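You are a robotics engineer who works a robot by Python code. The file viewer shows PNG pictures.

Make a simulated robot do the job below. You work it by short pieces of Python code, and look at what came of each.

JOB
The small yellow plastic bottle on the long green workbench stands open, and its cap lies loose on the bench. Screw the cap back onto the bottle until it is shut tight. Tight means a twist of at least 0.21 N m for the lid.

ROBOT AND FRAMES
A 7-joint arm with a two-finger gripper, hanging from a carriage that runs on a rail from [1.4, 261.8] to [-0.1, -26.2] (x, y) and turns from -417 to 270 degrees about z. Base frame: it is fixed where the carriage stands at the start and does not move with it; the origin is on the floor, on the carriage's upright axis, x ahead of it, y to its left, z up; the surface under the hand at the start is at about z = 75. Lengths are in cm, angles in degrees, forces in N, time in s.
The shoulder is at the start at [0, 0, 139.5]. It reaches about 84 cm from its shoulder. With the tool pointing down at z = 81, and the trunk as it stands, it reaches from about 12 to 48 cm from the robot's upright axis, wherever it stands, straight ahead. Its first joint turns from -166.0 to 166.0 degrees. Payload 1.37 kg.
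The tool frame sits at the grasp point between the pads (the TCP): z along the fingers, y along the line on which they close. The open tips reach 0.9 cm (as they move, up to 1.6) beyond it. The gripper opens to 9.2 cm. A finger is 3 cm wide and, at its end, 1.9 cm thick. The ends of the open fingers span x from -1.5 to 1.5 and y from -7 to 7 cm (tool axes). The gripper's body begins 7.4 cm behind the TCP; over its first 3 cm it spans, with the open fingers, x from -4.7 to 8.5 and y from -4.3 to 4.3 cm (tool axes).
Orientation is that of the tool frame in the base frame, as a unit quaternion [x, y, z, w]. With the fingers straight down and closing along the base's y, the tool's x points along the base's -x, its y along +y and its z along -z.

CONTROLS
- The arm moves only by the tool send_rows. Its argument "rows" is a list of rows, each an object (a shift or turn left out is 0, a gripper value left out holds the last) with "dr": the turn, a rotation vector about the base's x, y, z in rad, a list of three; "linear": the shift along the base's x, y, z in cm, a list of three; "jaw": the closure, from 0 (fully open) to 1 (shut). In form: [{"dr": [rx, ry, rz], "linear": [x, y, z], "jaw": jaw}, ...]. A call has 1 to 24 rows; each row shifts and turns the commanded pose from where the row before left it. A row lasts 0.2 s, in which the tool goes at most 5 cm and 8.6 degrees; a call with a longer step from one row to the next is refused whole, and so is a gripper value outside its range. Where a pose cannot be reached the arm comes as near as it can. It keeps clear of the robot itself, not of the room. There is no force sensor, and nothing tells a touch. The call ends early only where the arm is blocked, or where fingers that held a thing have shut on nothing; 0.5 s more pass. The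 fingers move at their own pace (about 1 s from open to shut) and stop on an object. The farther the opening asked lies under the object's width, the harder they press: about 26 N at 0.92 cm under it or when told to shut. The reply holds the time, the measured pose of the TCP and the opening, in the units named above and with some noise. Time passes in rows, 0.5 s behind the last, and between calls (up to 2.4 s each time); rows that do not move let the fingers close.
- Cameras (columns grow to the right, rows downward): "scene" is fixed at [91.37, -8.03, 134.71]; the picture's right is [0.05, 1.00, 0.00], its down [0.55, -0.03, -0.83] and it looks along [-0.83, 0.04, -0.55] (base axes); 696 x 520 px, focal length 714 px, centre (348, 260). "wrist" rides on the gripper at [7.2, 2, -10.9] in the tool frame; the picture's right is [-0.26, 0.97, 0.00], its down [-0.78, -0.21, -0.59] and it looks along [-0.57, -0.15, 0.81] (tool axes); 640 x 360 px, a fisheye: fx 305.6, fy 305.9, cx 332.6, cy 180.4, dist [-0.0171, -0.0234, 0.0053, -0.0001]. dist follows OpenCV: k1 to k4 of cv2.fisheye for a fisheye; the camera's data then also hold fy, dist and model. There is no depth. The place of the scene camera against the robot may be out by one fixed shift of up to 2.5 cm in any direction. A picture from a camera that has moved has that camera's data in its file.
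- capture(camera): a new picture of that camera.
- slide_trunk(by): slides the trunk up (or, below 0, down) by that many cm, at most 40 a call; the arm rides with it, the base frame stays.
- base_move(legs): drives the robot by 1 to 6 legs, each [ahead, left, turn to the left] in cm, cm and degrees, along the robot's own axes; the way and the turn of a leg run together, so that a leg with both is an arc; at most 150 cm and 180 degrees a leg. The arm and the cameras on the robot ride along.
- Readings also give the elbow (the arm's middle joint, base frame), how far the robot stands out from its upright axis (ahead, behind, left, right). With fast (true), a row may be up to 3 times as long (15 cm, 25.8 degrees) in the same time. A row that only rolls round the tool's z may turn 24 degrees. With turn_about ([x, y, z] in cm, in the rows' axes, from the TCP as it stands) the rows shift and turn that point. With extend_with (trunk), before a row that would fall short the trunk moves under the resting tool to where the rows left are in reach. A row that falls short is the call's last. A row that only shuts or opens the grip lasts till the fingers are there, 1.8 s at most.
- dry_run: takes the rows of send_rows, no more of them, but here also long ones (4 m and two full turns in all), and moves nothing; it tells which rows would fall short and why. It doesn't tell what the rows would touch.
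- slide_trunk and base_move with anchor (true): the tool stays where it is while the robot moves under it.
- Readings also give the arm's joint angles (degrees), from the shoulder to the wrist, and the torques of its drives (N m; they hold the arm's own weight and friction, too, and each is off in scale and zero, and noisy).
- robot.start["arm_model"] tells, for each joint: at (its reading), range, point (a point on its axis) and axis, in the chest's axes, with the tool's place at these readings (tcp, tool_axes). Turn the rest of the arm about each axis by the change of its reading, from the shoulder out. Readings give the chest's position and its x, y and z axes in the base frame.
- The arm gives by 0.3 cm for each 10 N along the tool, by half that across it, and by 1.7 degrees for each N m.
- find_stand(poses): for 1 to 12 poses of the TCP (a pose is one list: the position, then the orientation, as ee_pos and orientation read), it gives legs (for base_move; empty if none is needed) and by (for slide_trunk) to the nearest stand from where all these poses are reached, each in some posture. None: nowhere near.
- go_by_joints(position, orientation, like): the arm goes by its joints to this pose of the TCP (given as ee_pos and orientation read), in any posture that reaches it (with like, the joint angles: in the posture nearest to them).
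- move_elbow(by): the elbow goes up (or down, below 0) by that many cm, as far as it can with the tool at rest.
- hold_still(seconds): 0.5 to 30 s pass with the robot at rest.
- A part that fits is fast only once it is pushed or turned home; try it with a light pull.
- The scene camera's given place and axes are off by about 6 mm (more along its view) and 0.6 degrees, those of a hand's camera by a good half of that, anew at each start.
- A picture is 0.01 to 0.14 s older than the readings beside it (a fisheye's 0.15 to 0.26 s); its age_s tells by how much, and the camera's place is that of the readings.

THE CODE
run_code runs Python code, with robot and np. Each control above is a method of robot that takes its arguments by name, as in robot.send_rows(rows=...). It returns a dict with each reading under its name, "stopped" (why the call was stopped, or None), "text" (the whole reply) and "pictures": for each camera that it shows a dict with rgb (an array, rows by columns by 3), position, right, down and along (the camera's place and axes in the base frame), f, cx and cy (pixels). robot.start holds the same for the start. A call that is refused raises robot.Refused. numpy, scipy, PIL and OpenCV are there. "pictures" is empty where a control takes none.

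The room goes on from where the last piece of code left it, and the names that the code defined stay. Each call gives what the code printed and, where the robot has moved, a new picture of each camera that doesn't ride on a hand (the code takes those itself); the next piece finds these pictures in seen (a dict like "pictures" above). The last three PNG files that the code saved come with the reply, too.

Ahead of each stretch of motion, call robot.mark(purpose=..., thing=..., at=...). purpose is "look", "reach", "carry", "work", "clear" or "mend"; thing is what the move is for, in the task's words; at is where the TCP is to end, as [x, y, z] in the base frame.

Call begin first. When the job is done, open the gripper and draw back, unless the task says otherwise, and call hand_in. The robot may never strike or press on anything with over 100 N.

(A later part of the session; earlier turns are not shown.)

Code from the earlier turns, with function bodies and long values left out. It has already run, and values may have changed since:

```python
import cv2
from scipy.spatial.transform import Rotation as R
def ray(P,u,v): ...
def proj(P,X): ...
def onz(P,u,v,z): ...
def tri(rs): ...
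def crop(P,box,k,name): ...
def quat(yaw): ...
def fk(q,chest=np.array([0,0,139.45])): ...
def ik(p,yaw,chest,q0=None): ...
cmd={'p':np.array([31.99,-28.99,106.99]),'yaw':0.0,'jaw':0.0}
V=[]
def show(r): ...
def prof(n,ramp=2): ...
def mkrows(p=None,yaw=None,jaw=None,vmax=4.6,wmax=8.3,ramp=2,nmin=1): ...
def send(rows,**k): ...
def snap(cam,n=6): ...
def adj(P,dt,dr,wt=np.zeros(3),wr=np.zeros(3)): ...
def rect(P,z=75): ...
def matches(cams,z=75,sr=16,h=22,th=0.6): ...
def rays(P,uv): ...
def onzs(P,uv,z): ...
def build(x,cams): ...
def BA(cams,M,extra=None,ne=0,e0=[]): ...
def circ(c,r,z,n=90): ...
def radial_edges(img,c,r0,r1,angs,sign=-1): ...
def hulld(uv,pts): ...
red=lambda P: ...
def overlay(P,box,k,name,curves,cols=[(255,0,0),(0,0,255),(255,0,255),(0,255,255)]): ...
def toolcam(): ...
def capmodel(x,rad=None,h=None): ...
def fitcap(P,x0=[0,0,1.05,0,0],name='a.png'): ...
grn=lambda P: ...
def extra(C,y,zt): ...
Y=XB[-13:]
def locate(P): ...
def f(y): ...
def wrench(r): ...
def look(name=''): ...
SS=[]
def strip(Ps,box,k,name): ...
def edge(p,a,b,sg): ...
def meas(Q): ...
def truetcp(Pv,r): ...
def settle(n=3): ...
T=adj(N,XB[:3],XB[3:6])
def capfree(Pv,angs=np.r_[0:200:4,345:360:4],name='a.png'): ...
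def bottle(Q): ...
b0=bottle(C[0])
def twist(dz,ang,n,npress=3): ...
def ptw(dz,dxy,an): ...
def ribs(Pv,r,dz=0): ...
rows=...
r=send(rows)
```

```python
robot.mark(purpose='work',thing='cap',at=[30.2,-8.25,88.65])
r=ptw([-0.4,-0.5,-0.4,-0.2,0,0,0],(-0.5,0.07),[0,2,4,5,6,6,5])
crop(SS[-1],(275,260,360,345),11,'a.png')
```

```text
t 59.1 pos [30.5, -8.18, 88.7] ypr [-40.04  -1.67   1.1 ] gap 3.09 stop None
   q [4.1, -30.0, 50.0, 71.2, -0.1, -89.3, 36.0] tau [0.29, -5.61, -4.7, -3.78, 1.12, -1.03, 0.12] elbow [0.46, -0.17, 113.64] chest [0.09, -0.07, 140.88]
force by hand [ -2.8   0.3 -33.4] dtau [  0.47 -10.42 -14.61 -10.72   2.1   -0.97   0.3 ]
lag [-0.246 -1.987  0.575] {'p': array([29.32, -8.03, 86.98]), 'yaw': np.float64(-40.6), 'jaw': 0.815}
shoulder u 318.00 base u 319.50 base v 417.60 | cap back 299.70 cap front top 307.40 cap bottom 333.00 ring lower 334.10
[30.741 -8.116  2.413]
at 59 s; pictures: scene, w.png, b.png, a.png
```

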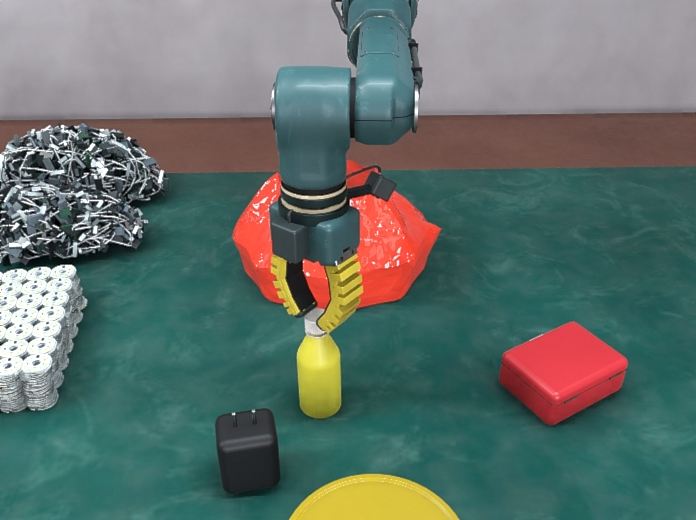

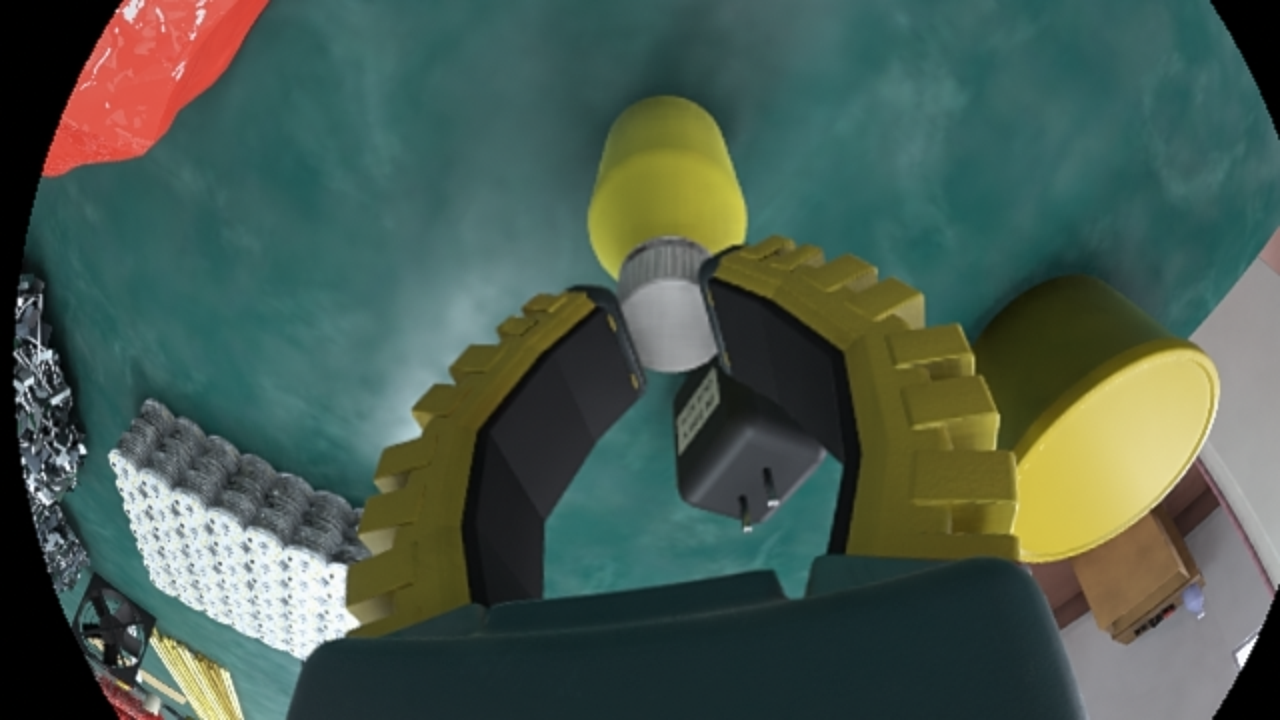

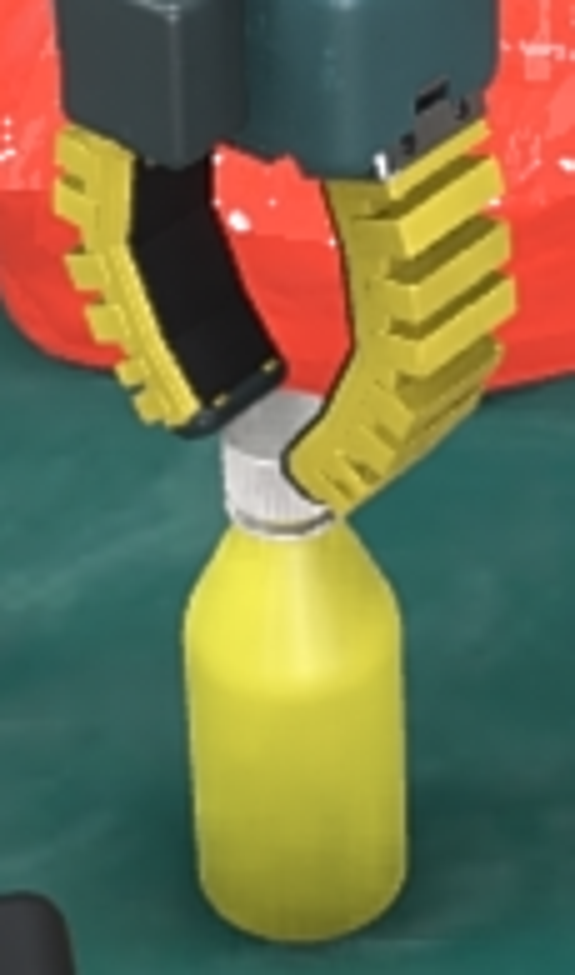

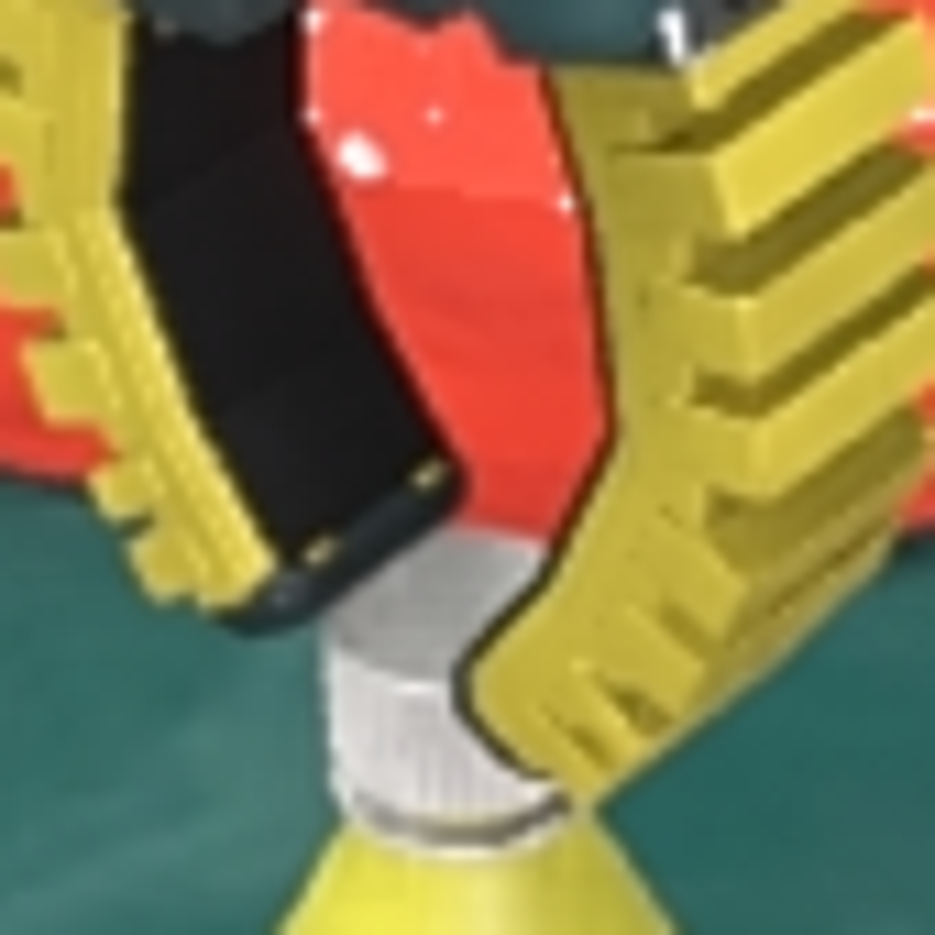

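```python
an=[2,4,5,5,5,5,5,5,5];dz=[0,0,-0.05,-0.1,-0.1,-0.1,-0.05,0,0];dx=[0.1,0.1,0.03,-0.03,-0.04,-0.04,-0.02,0,0];ty=[0.35,0.35,0.3,0.1,0.1,0,0,0,0]
rows=[{'linear':[x,0,z],'dr':np.radians([0.15*t,t,-a]).tolist()} for a,z,x,t in zip(an,dz,dx,ty)]
r=send(rows);wrench(r);print('lag',((R.from_quat(r['orientation'])*R.from_quat(quat(cmd['yaw'])).inv()).as_rotvec(degrees=True)),cmd)
look();meas(SS[-1]);crop(V[-1],(0,0,640,360),2,'w.png');crop(SS[-1],(260,230,375,425),5,'b.png');print(bottle(SS[-1]))
```

```text
t 61.3 pos [30.55, -8.33, 88.18] ypr [-81.24  -0.37   0.62] gap 4.02 stop None
   q [4.2, -28.2, 49.2, 69.5, 0.0, -89.9, 77.1] tau [-1.07, -5.85, -4.72, -2.2, 1.91, -0.24, 0.05] elbow [1.57, -0.02, 114.02] chest [0.06, -0.1, 140.89]
force by hand [ -0.3   3.8 -32.8] dtau [ -0.89 -10.66 -14.63  -9.14   2.89  -0.18   0.23]
lag [-0.276 -0.67   0.36 ] {'p': array([29.42, -8.03, 86.58]), 'yaw': np.float64(-81.6), 'jaw': 0.815}
shoulder u 316.15 base u 316.78 base v 416.55 | cap back 303.75 cap front top 307.50 cap bottom 327.40 ring lower 337.95
[30.59  -8.443  2.402]
at 61 s; pictures: scene, a.png, w.png, b.png
```

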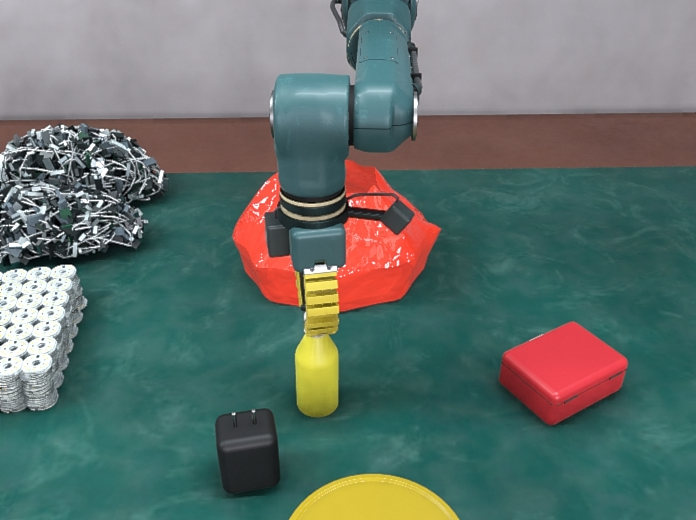

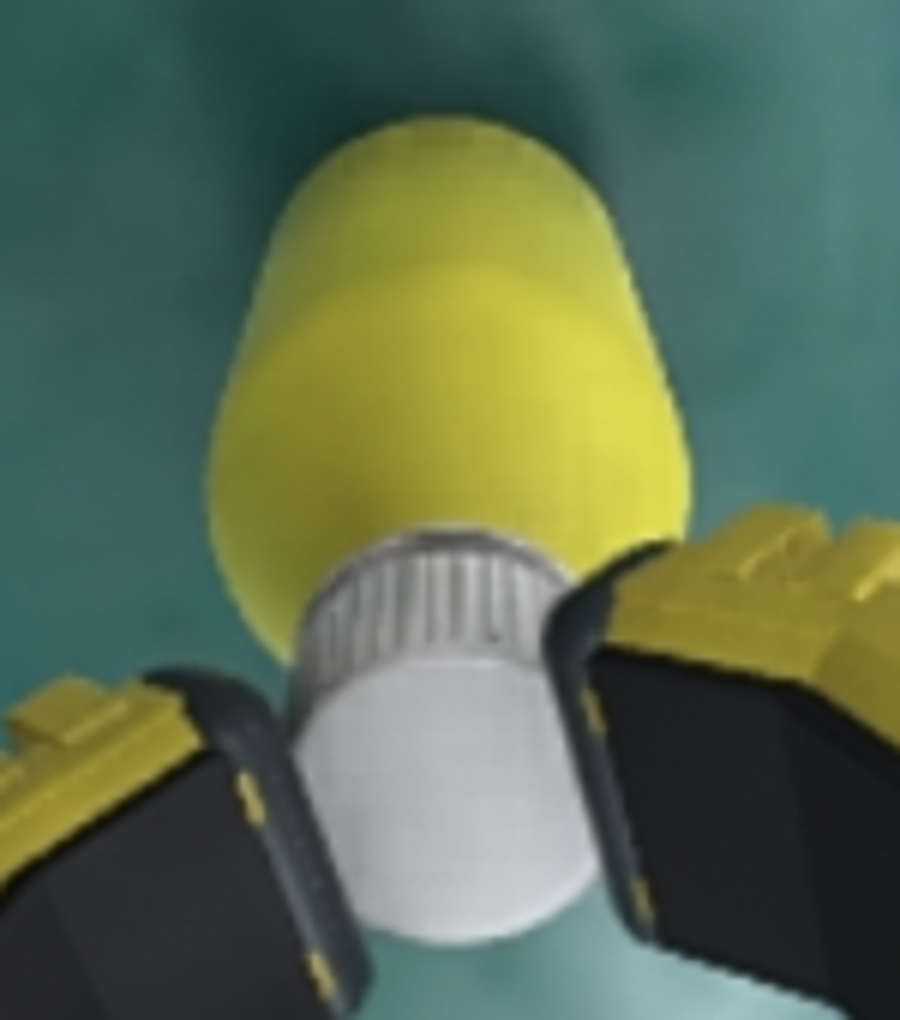

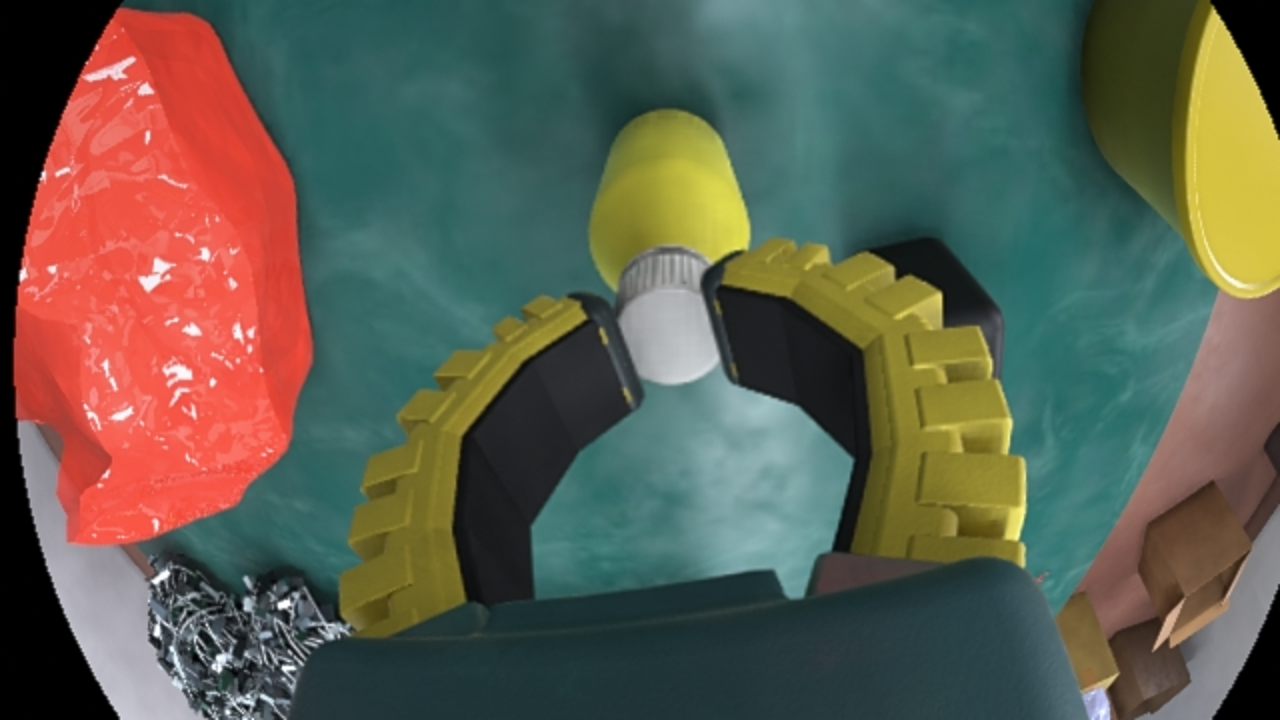

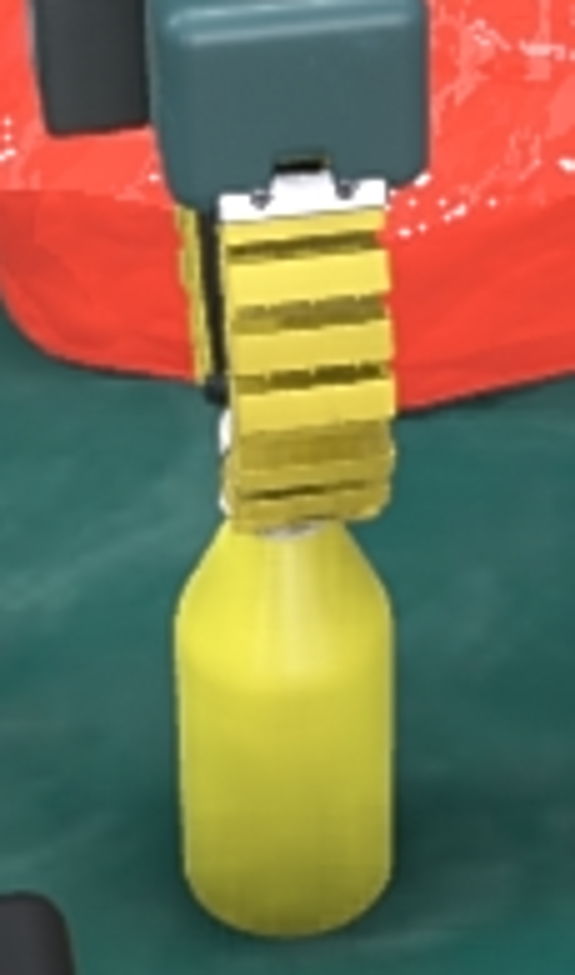

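```python
r=ptw([-0.2,-0.3,-0.15,-0.08,-0.05],(-0.2,-0.2),[3,5,6,6,6])
```

```text
t 62.6 pos [29.85, -8.47, 86.64] ypr [-107.66    0.51    0.09] gap 2.43 stop None
   q [4.8, -27.8, 47.6, 68.2, 0.5, -87.8, 102.9] tau [-1.02, -0.87, 1.97, 1.41, 0.8, -0.55, 0.0] elbow [0.98, -0.15, 113.46] chest [0.14, -0.03, 140.85]
force by hand [ -1.7   3.4 -17.4] dtau [-0.84 -5.68 -7.94 -5.53  1.78 -0.49  0.18]
lag [ 0.456 -0.235 -0.059] {'p': array([29.22, -8.23, 85.8 ]), 'yaw': np.float64(-107.6), 'jaw': 0.815}
shoulder u 315.08 base u 315.00 base v 413.60 | cap back 290.00 cap front top 317.40 cap bottom 324.35 ring lower 333.55
[30.109 -8.673  2.416]
at 63 s; pictures: scene, a.png, w.png, b.png
```

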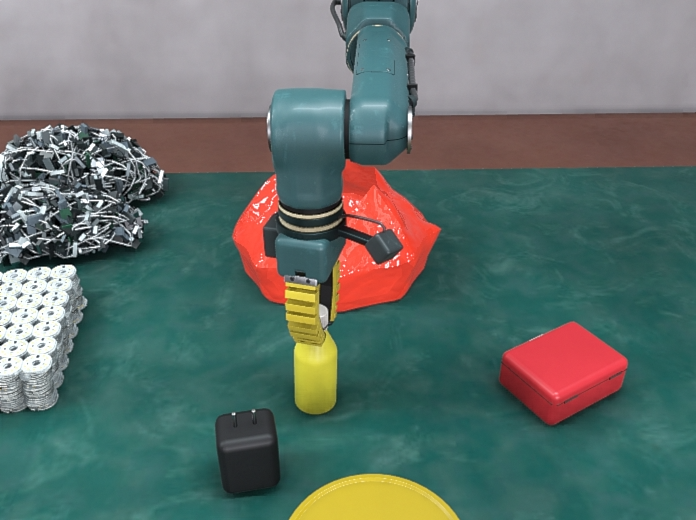

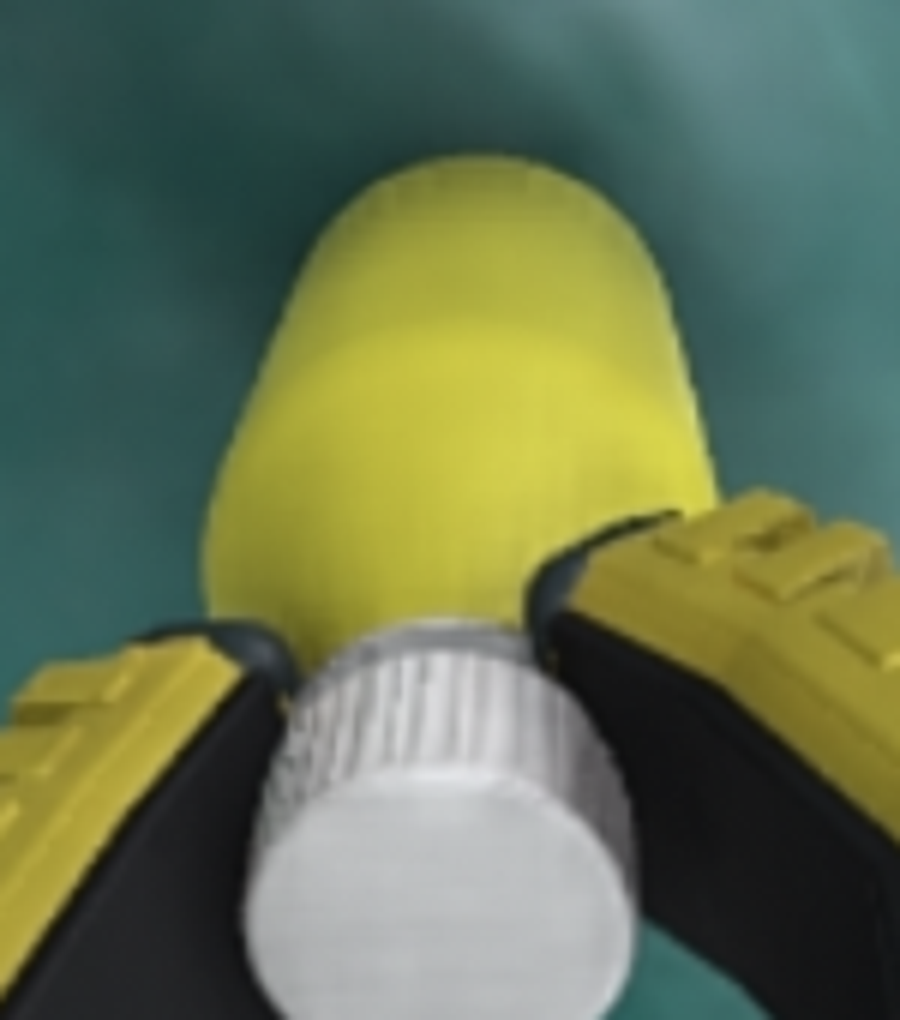

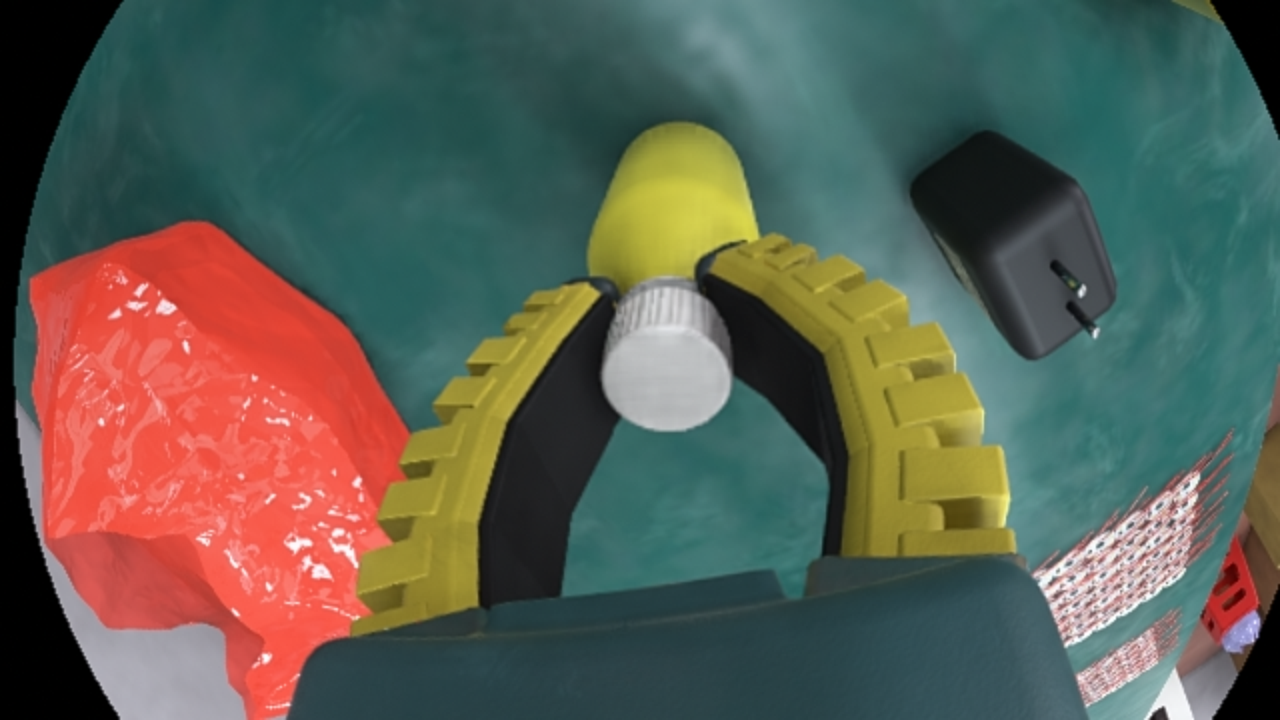

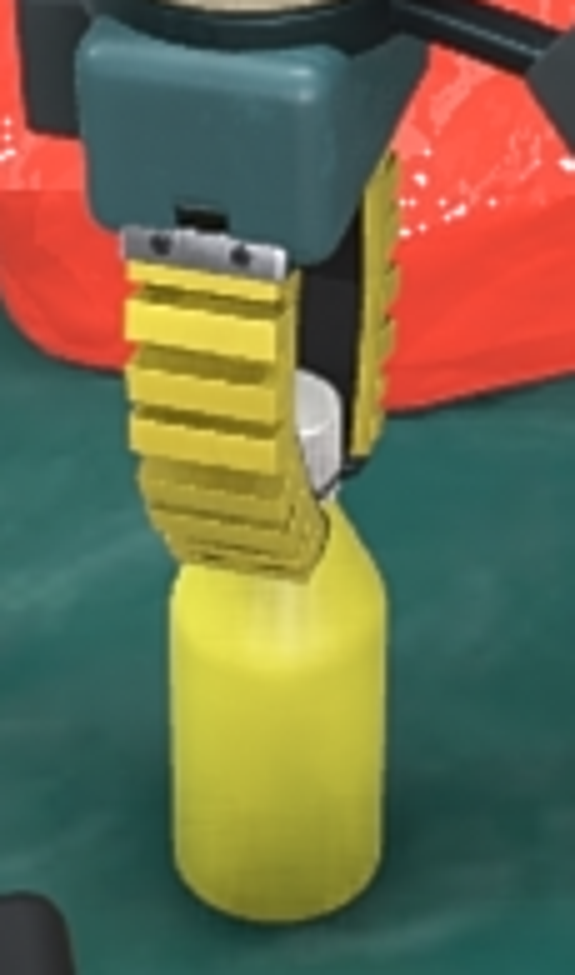

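```python
robot.mark(purpose='mend',thing='cap',at=[30.0,-8.72,90.05])
rows=mkrows([30.0,-8.72,86.85],vmax=0.55,ramp=1)
for row in rows: row['dr']=np.radians([-0.3/len(rows),-1.2/len(rows),0]).tolist()
rows+=[{'jaw':0.52}]+[{'linear':[0,0,z],'dr':[0,0,float(np.radians(a))]} for z,a in[(0.8,4),(1.4,8),(1.0,8.5)]]+[{'dr':[0,0,float(np.radians(a))]} for a in(15,21,21,17,11,5)]+[{},{'jaw':0.82}]
d=robot.dry_run(rows=rows)['text'];print(d)
last=rows.pop()
r=send(rows);r=send([last]);wrench(r);look();meas(SS[-1]);b=bottle(SS[-1]);print(b,'bottle',Y[:2]+b[:2]-b0[:2],cmd);FREE4=(V[-1],SS[-1])
print('off',((R.from_quat(r['orientation'])*R.from_quat(quat(cmd['yaw'])).inv()).as_rotvec(degrees=True)))
crop(SS[-1],(275,260,360,345),11,'b.png')
try: truetcp(V[-1],r)
except Exception: print('no match')
```

```text
every row is in reach
t 66.1 pos [30.01, -8.82, 89.92] ypr [3.1  0.78 0.82] gap 4.46 stop None
   q [5.8, -28.3, 50.4, 71.5, 0.7, -94.4, -8.8] tau [-0.8, 4.94, 9.74, 6.82, -0.85, -0.21, -0.03] elbow [1.96, -0.33, 114.11] chest [0.02, -0.06, 140.72]
t 66.8 pos [30.0, -8.82, 89.92] ypr [3.1  0.78 0.82] gap 1.8 stop None
   q [5.8, -28.3, 50.4, 71.5, 0.7, -94.4, -8.7] tau [-0.07, 4.66, 9.56, 6.98, -0.91, -0.17, -0.05] elbow [1.96, -0.33, 114.11] chest [0.01, -0.06, 140.72]
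force by hand [-0.4  0.3  0.2] dtau [ 0.11 -0.15 -0.35  0.04  0.07 -0.11  0.13]
shoulder u 313.50 base u 314.65 base v 414.30 | cap back 305.60 cap front top 319.35 cap bottom 331.45 ring lower 331.40
[30.195 -8.694  2.398] bottle [30.212 -8.737] {'p': array([30.  , -8.72, 90.05]), 'yaw': np.float64(2.9000000000000057), 'jaw': 0.82}
off [0.781 0.822 0.193]
seen tcp [30.074 -8.748 89.898] [3.148 0.698 0.85 ] read [30.0, -8.82, 89.92]
at 67 s; pictures: scene, a.png, b.png
```

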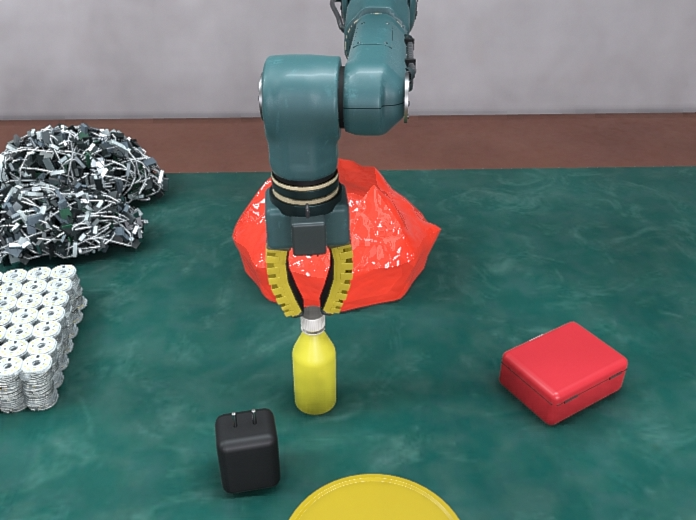

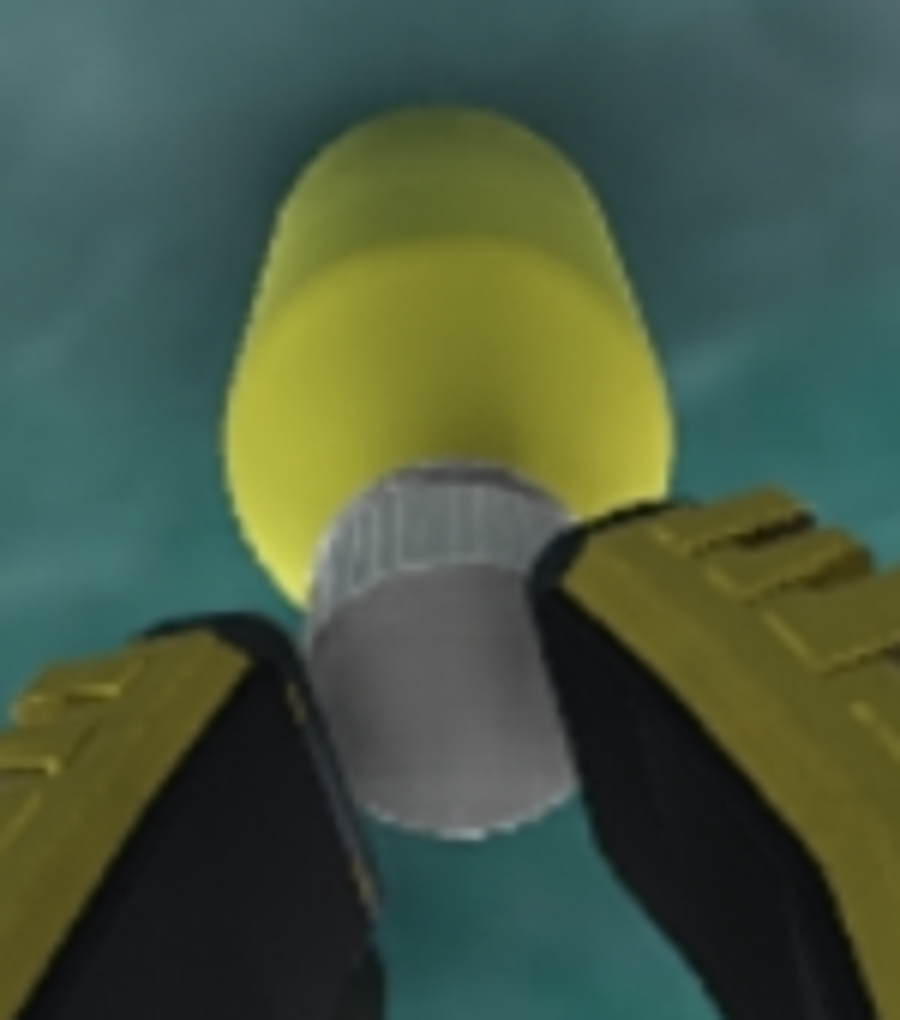

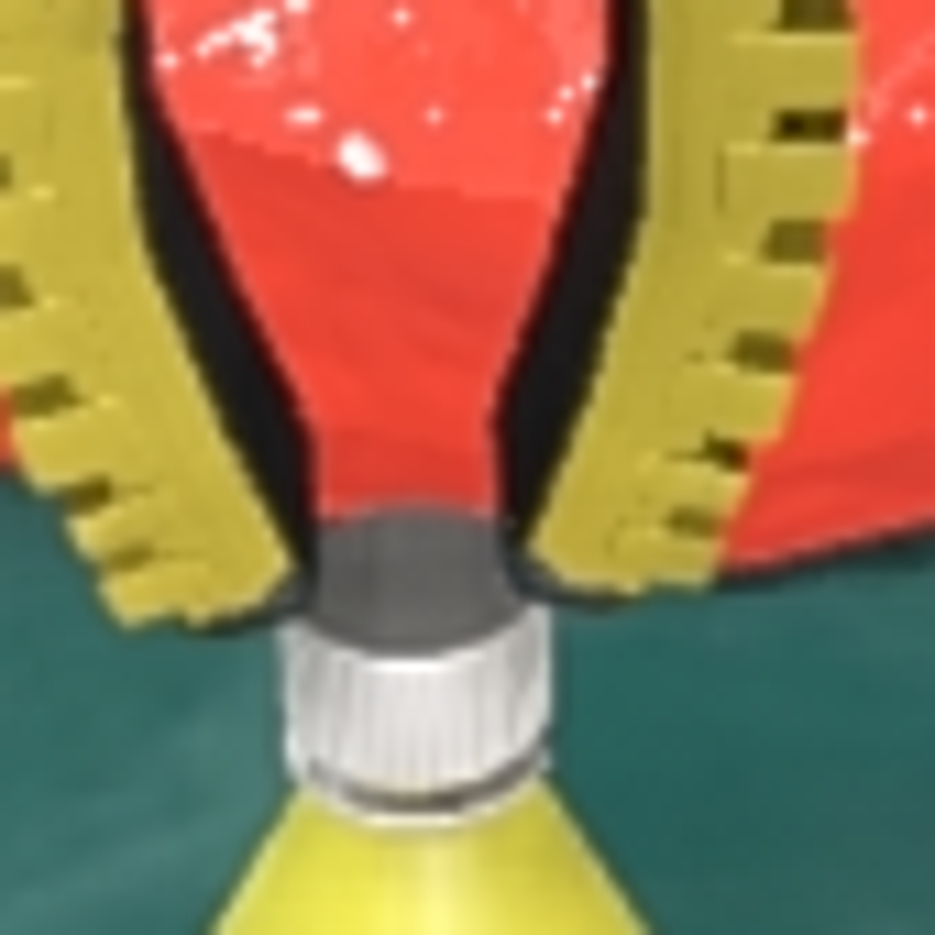

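```python
def Rof(yaw,tx=0,ty=0): return R.from_rotvec([tx,ty,0],degrees=True)*R.from_quat(quat(yaw))
cmd['R']=Rof(3.05,0.78,0.8);cmd['yaw']=3.05
def path(wps):
    rows=[];p=cmd['p'].copy();Rc=cmd['R']
    for w in wps:
        Rn=Rof(*w[1]);row={'linear':(np.array(w[0])-p).tolist(),'dr':(Rn*Rc.inv()).as_rotvec().tolist()}
        if len(w)>2: row['jaw']=w[2]
        rows.append(row);p=np.array(w[0],float);Rc=Rn
    r=send(rows);cmd['R']=Rc;cmd['yaw']=wps[-1][1][0];wrench(r)
    print('off',((R.from_quat(r['orientation'])*R.from_quat(quat(cmd['yaw'])).inv()).as_rotvec(degrees=True)),cmd['p'],cmd['yaw']);return r
X0,Y0=30.12,-8.68
def load(Nn,z,yaw): return ([X0-0.031*Nn,Y0+0.006*Nn,z],(yaw,0.006*Nn,0.05*Nn))
robot.mark(purpose='work',thing='cap',at=[30.15,-8.72,89.25])
r=path([([30.06,-8.70,90.05],(3,0.4,0.4),0.855),([X0,Y0,90.0],(3,0,0)),load(0,89.85,3),load(0,89.65,3),load(5,89.3,3),load(11,88.9,3),load(15,88.62,3)])
look();meas(SS[-1]);print(bottle(SS[-1]));crop(SS[-1],(275,260,360,345),11,'b.png')
```

```text
t 68.4 pos [30.08, -8.67, 89.34] ypr [ 2.63  0.12 -0.34] gap 1.73 stop None
   q [4.9, -28.4, 49.6, 71.3, -0.3, -92.5, -7.6] tau [-0.36, -0.45, 2.57, 2.06, 0.12, -0.02, -0.09] elbow [1.35, -0.11, 113.67] chest [0.05, -0.07, 140.75]
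force by hand [  0.1   0.2 -17.5] dtau [-0.18 -5.26 -7.34 -4.88  1.1   0.04  0.09]
off [-0.347  0.106 -0.365] [29.655 -8.59  88.62 ] 3
shoulder u 313.27 base u 314.62 base v 414.45 | cap back 305.75 cap front top 319.35 cap bottom 331.50 ring lower 331.45
[30.228 -8.692  2.396]
at 68 s; pictures: scene, a.png, b.png
```

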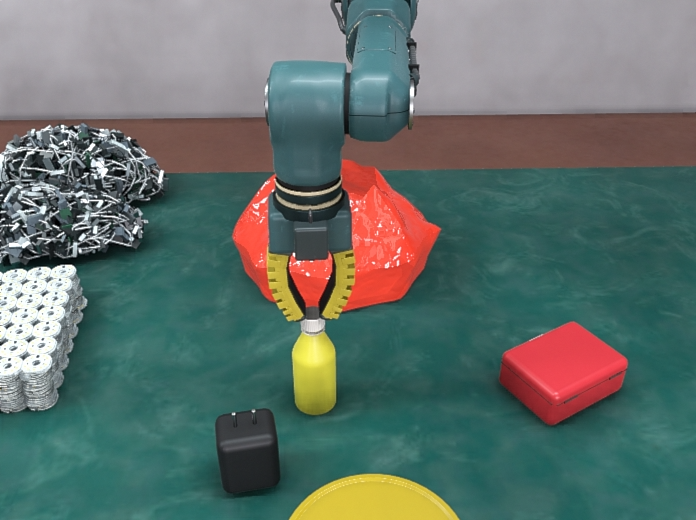

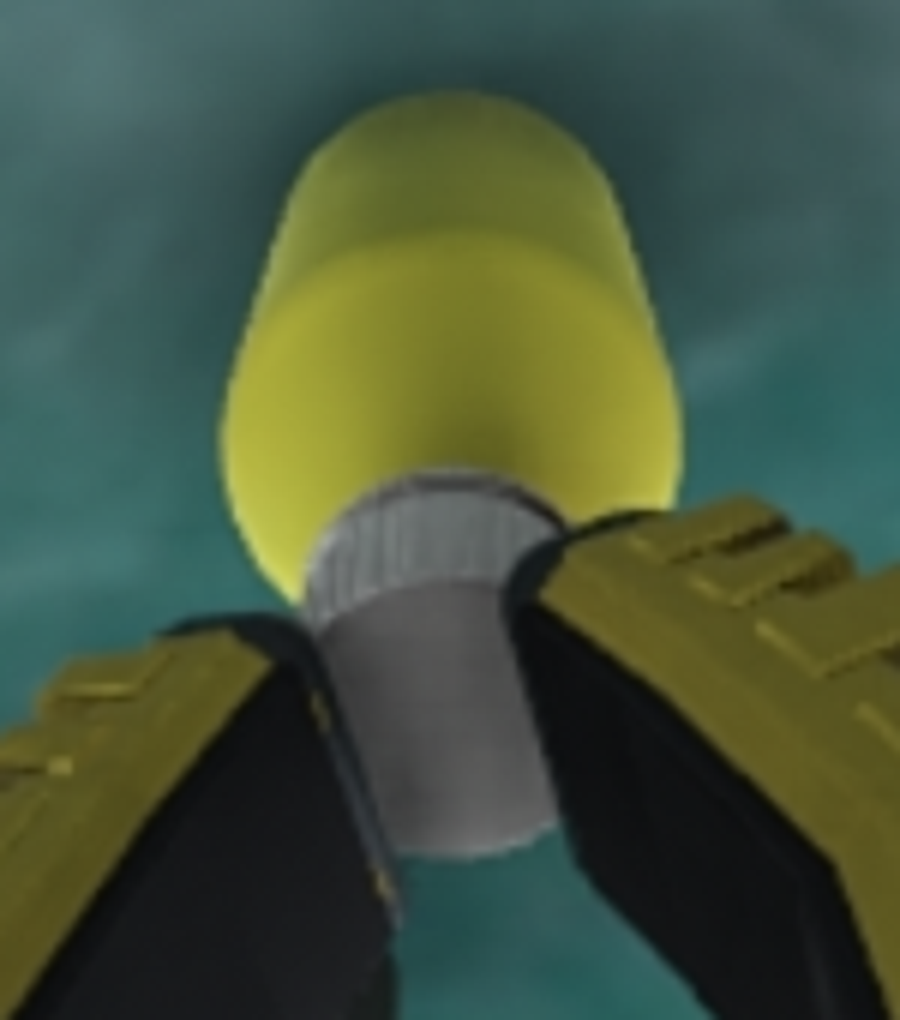

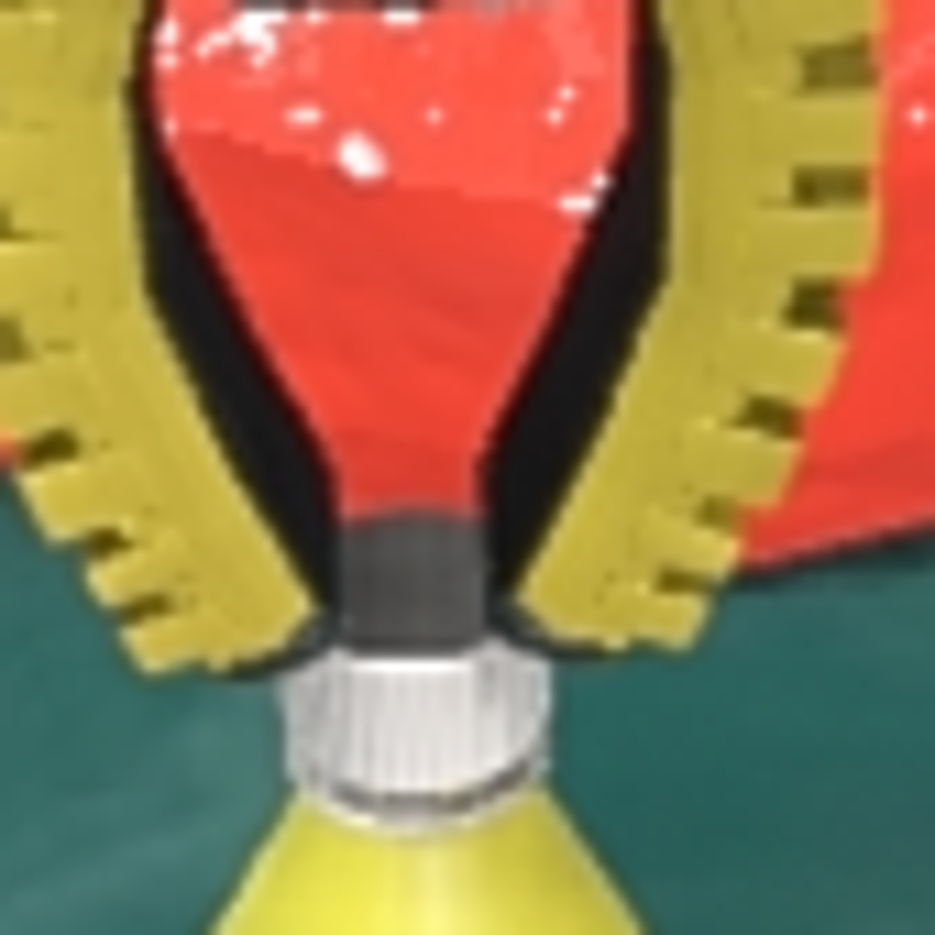

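```python
robot.mark(purpose='work',thing='cap',at=[30.15,-8.72,88.75])
r=path([load(27,87.85,1),load(38,87.05,-4),load(44,86.65,-12),load(45,86.55,-19)])
look();meas(SS[-1]);print(bottle(SS[-1]));crop(SS[-1],(260,230,375,425),5,'b.png');crop(V[-1],(0,0,640,360),2,'w.png')
```

```text
t 69.8 pos [29.88, -8.74, 88.49] ypr [-18.65   0.81  -0.71] gap 3.37 stop None
   q [4.7, -27.9, 48.7, 70.2, -0.5, -92.1, 13.8] tau [-0.31, -9.08, -7.4, -4.6, 2.23, -0.2, 0.09] elbow [1.65, -0.19, 113.78] chest [0.32, -0.06, 140.78]
force by hand [ -1.3   2.6 -40.9] dtau [ -0.13 -13.89 -17.31 -11.54   3.21  -0.14   0.27]
off [-0.414  0.998  0.358] [28.725 -8.41  86.55 ] -19
shoulder u 312.93 base u 313.98 base v 413.55 | cap back 305.10 cap front top 318.20 cap bottom 330.40 ring lower 330.50
[30.086 -8.792  2.404]
at 70 s; pictures: scene, a.png, b.png, w.png
```

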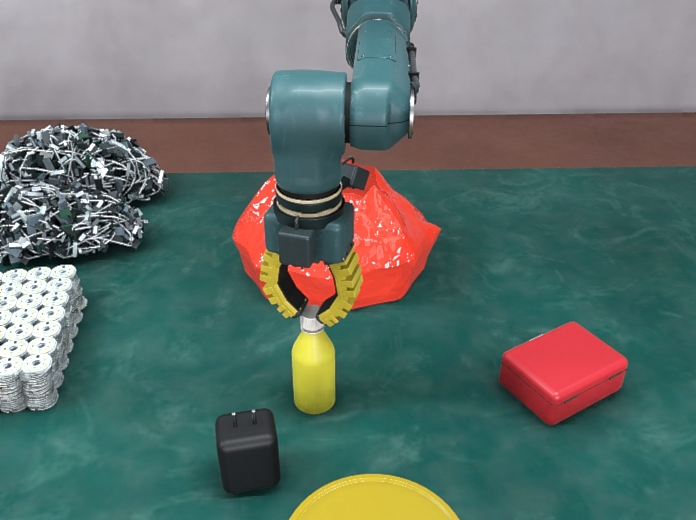

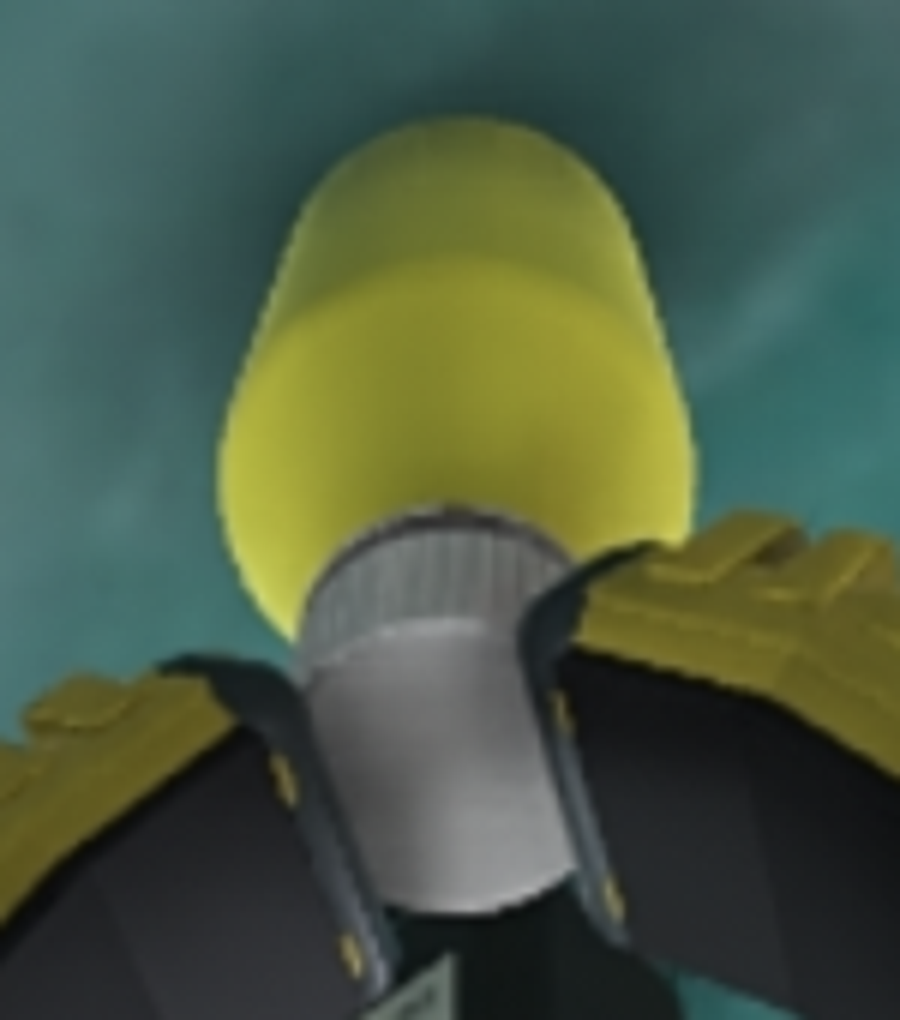

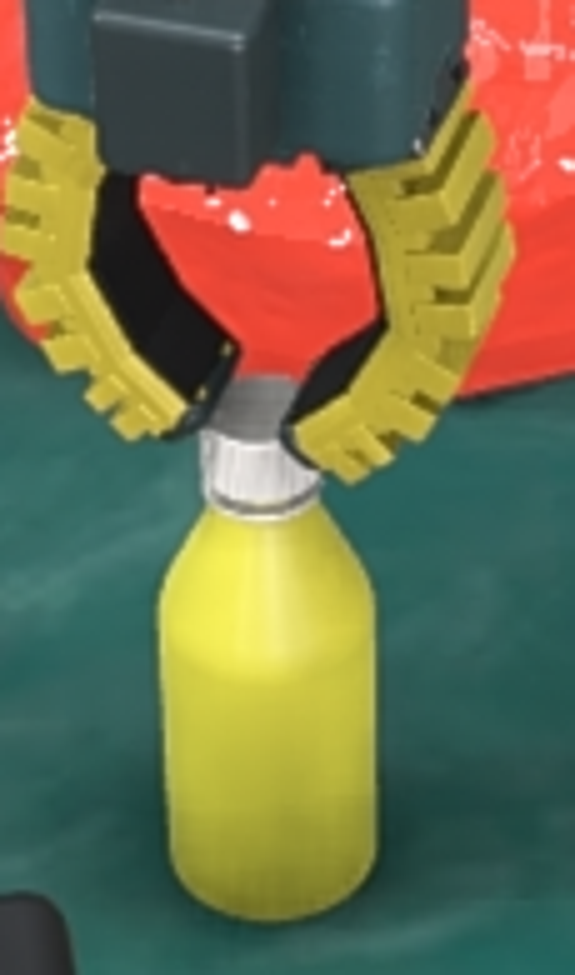

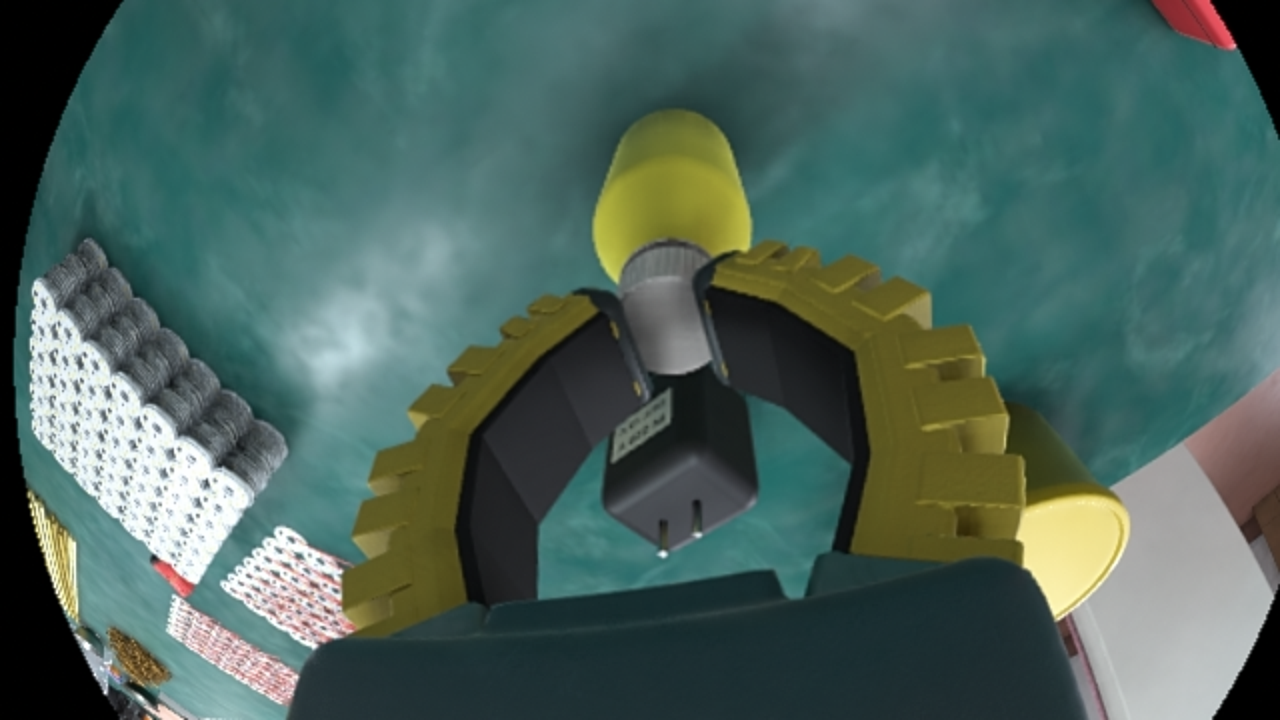

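```python
r=path([([28.78,-8.46,86.52],(-24,0.35,2.0)),([28.82,-8.5,86.48],(-30,0.45,1.8)),([28.84,-8.52,86.44],(-34,0.45,1.7))])
look();meas(SS[-1]);print(bottle(SS[-1]));crop(SS[-1],(260,230,375,425),5,'b.png');crop(V[-1],(0,0,640,360),2,'w.png')
```

```text
t 70.8 pos [29.95, -8.98, 88.4] ypr [-33.61   0.66  -0.2 ] gap 3.84 stop None
   q [5.4, -27.7, 48.4, 70.1, 0.1, -91.7, 28.2] tau [0.11, -6.48, -6.1, -4.6, 1.7, -0.02, 0.17] elbow [1.65, -0.19, 113.78] chest [0.3, -0.05, 140.77]
force by hand [ -0.2   0.8 -40.2] dtau [  0.29 -11.29 -16.01 -11.54   2.68   0.04   0.35]
off [0.201 0.658 0.393] [28.84 -8.52 86.44] -34
shoulder u 312.02 base u 313.50 base v 412.70 | cap back 305.40 cap front top 304.05 cap bottom 330.00 ring lower 333.75
[29.961 -8.845  2.402]
at 71 s; pictures: scene, a.png, b.png, w.png
```

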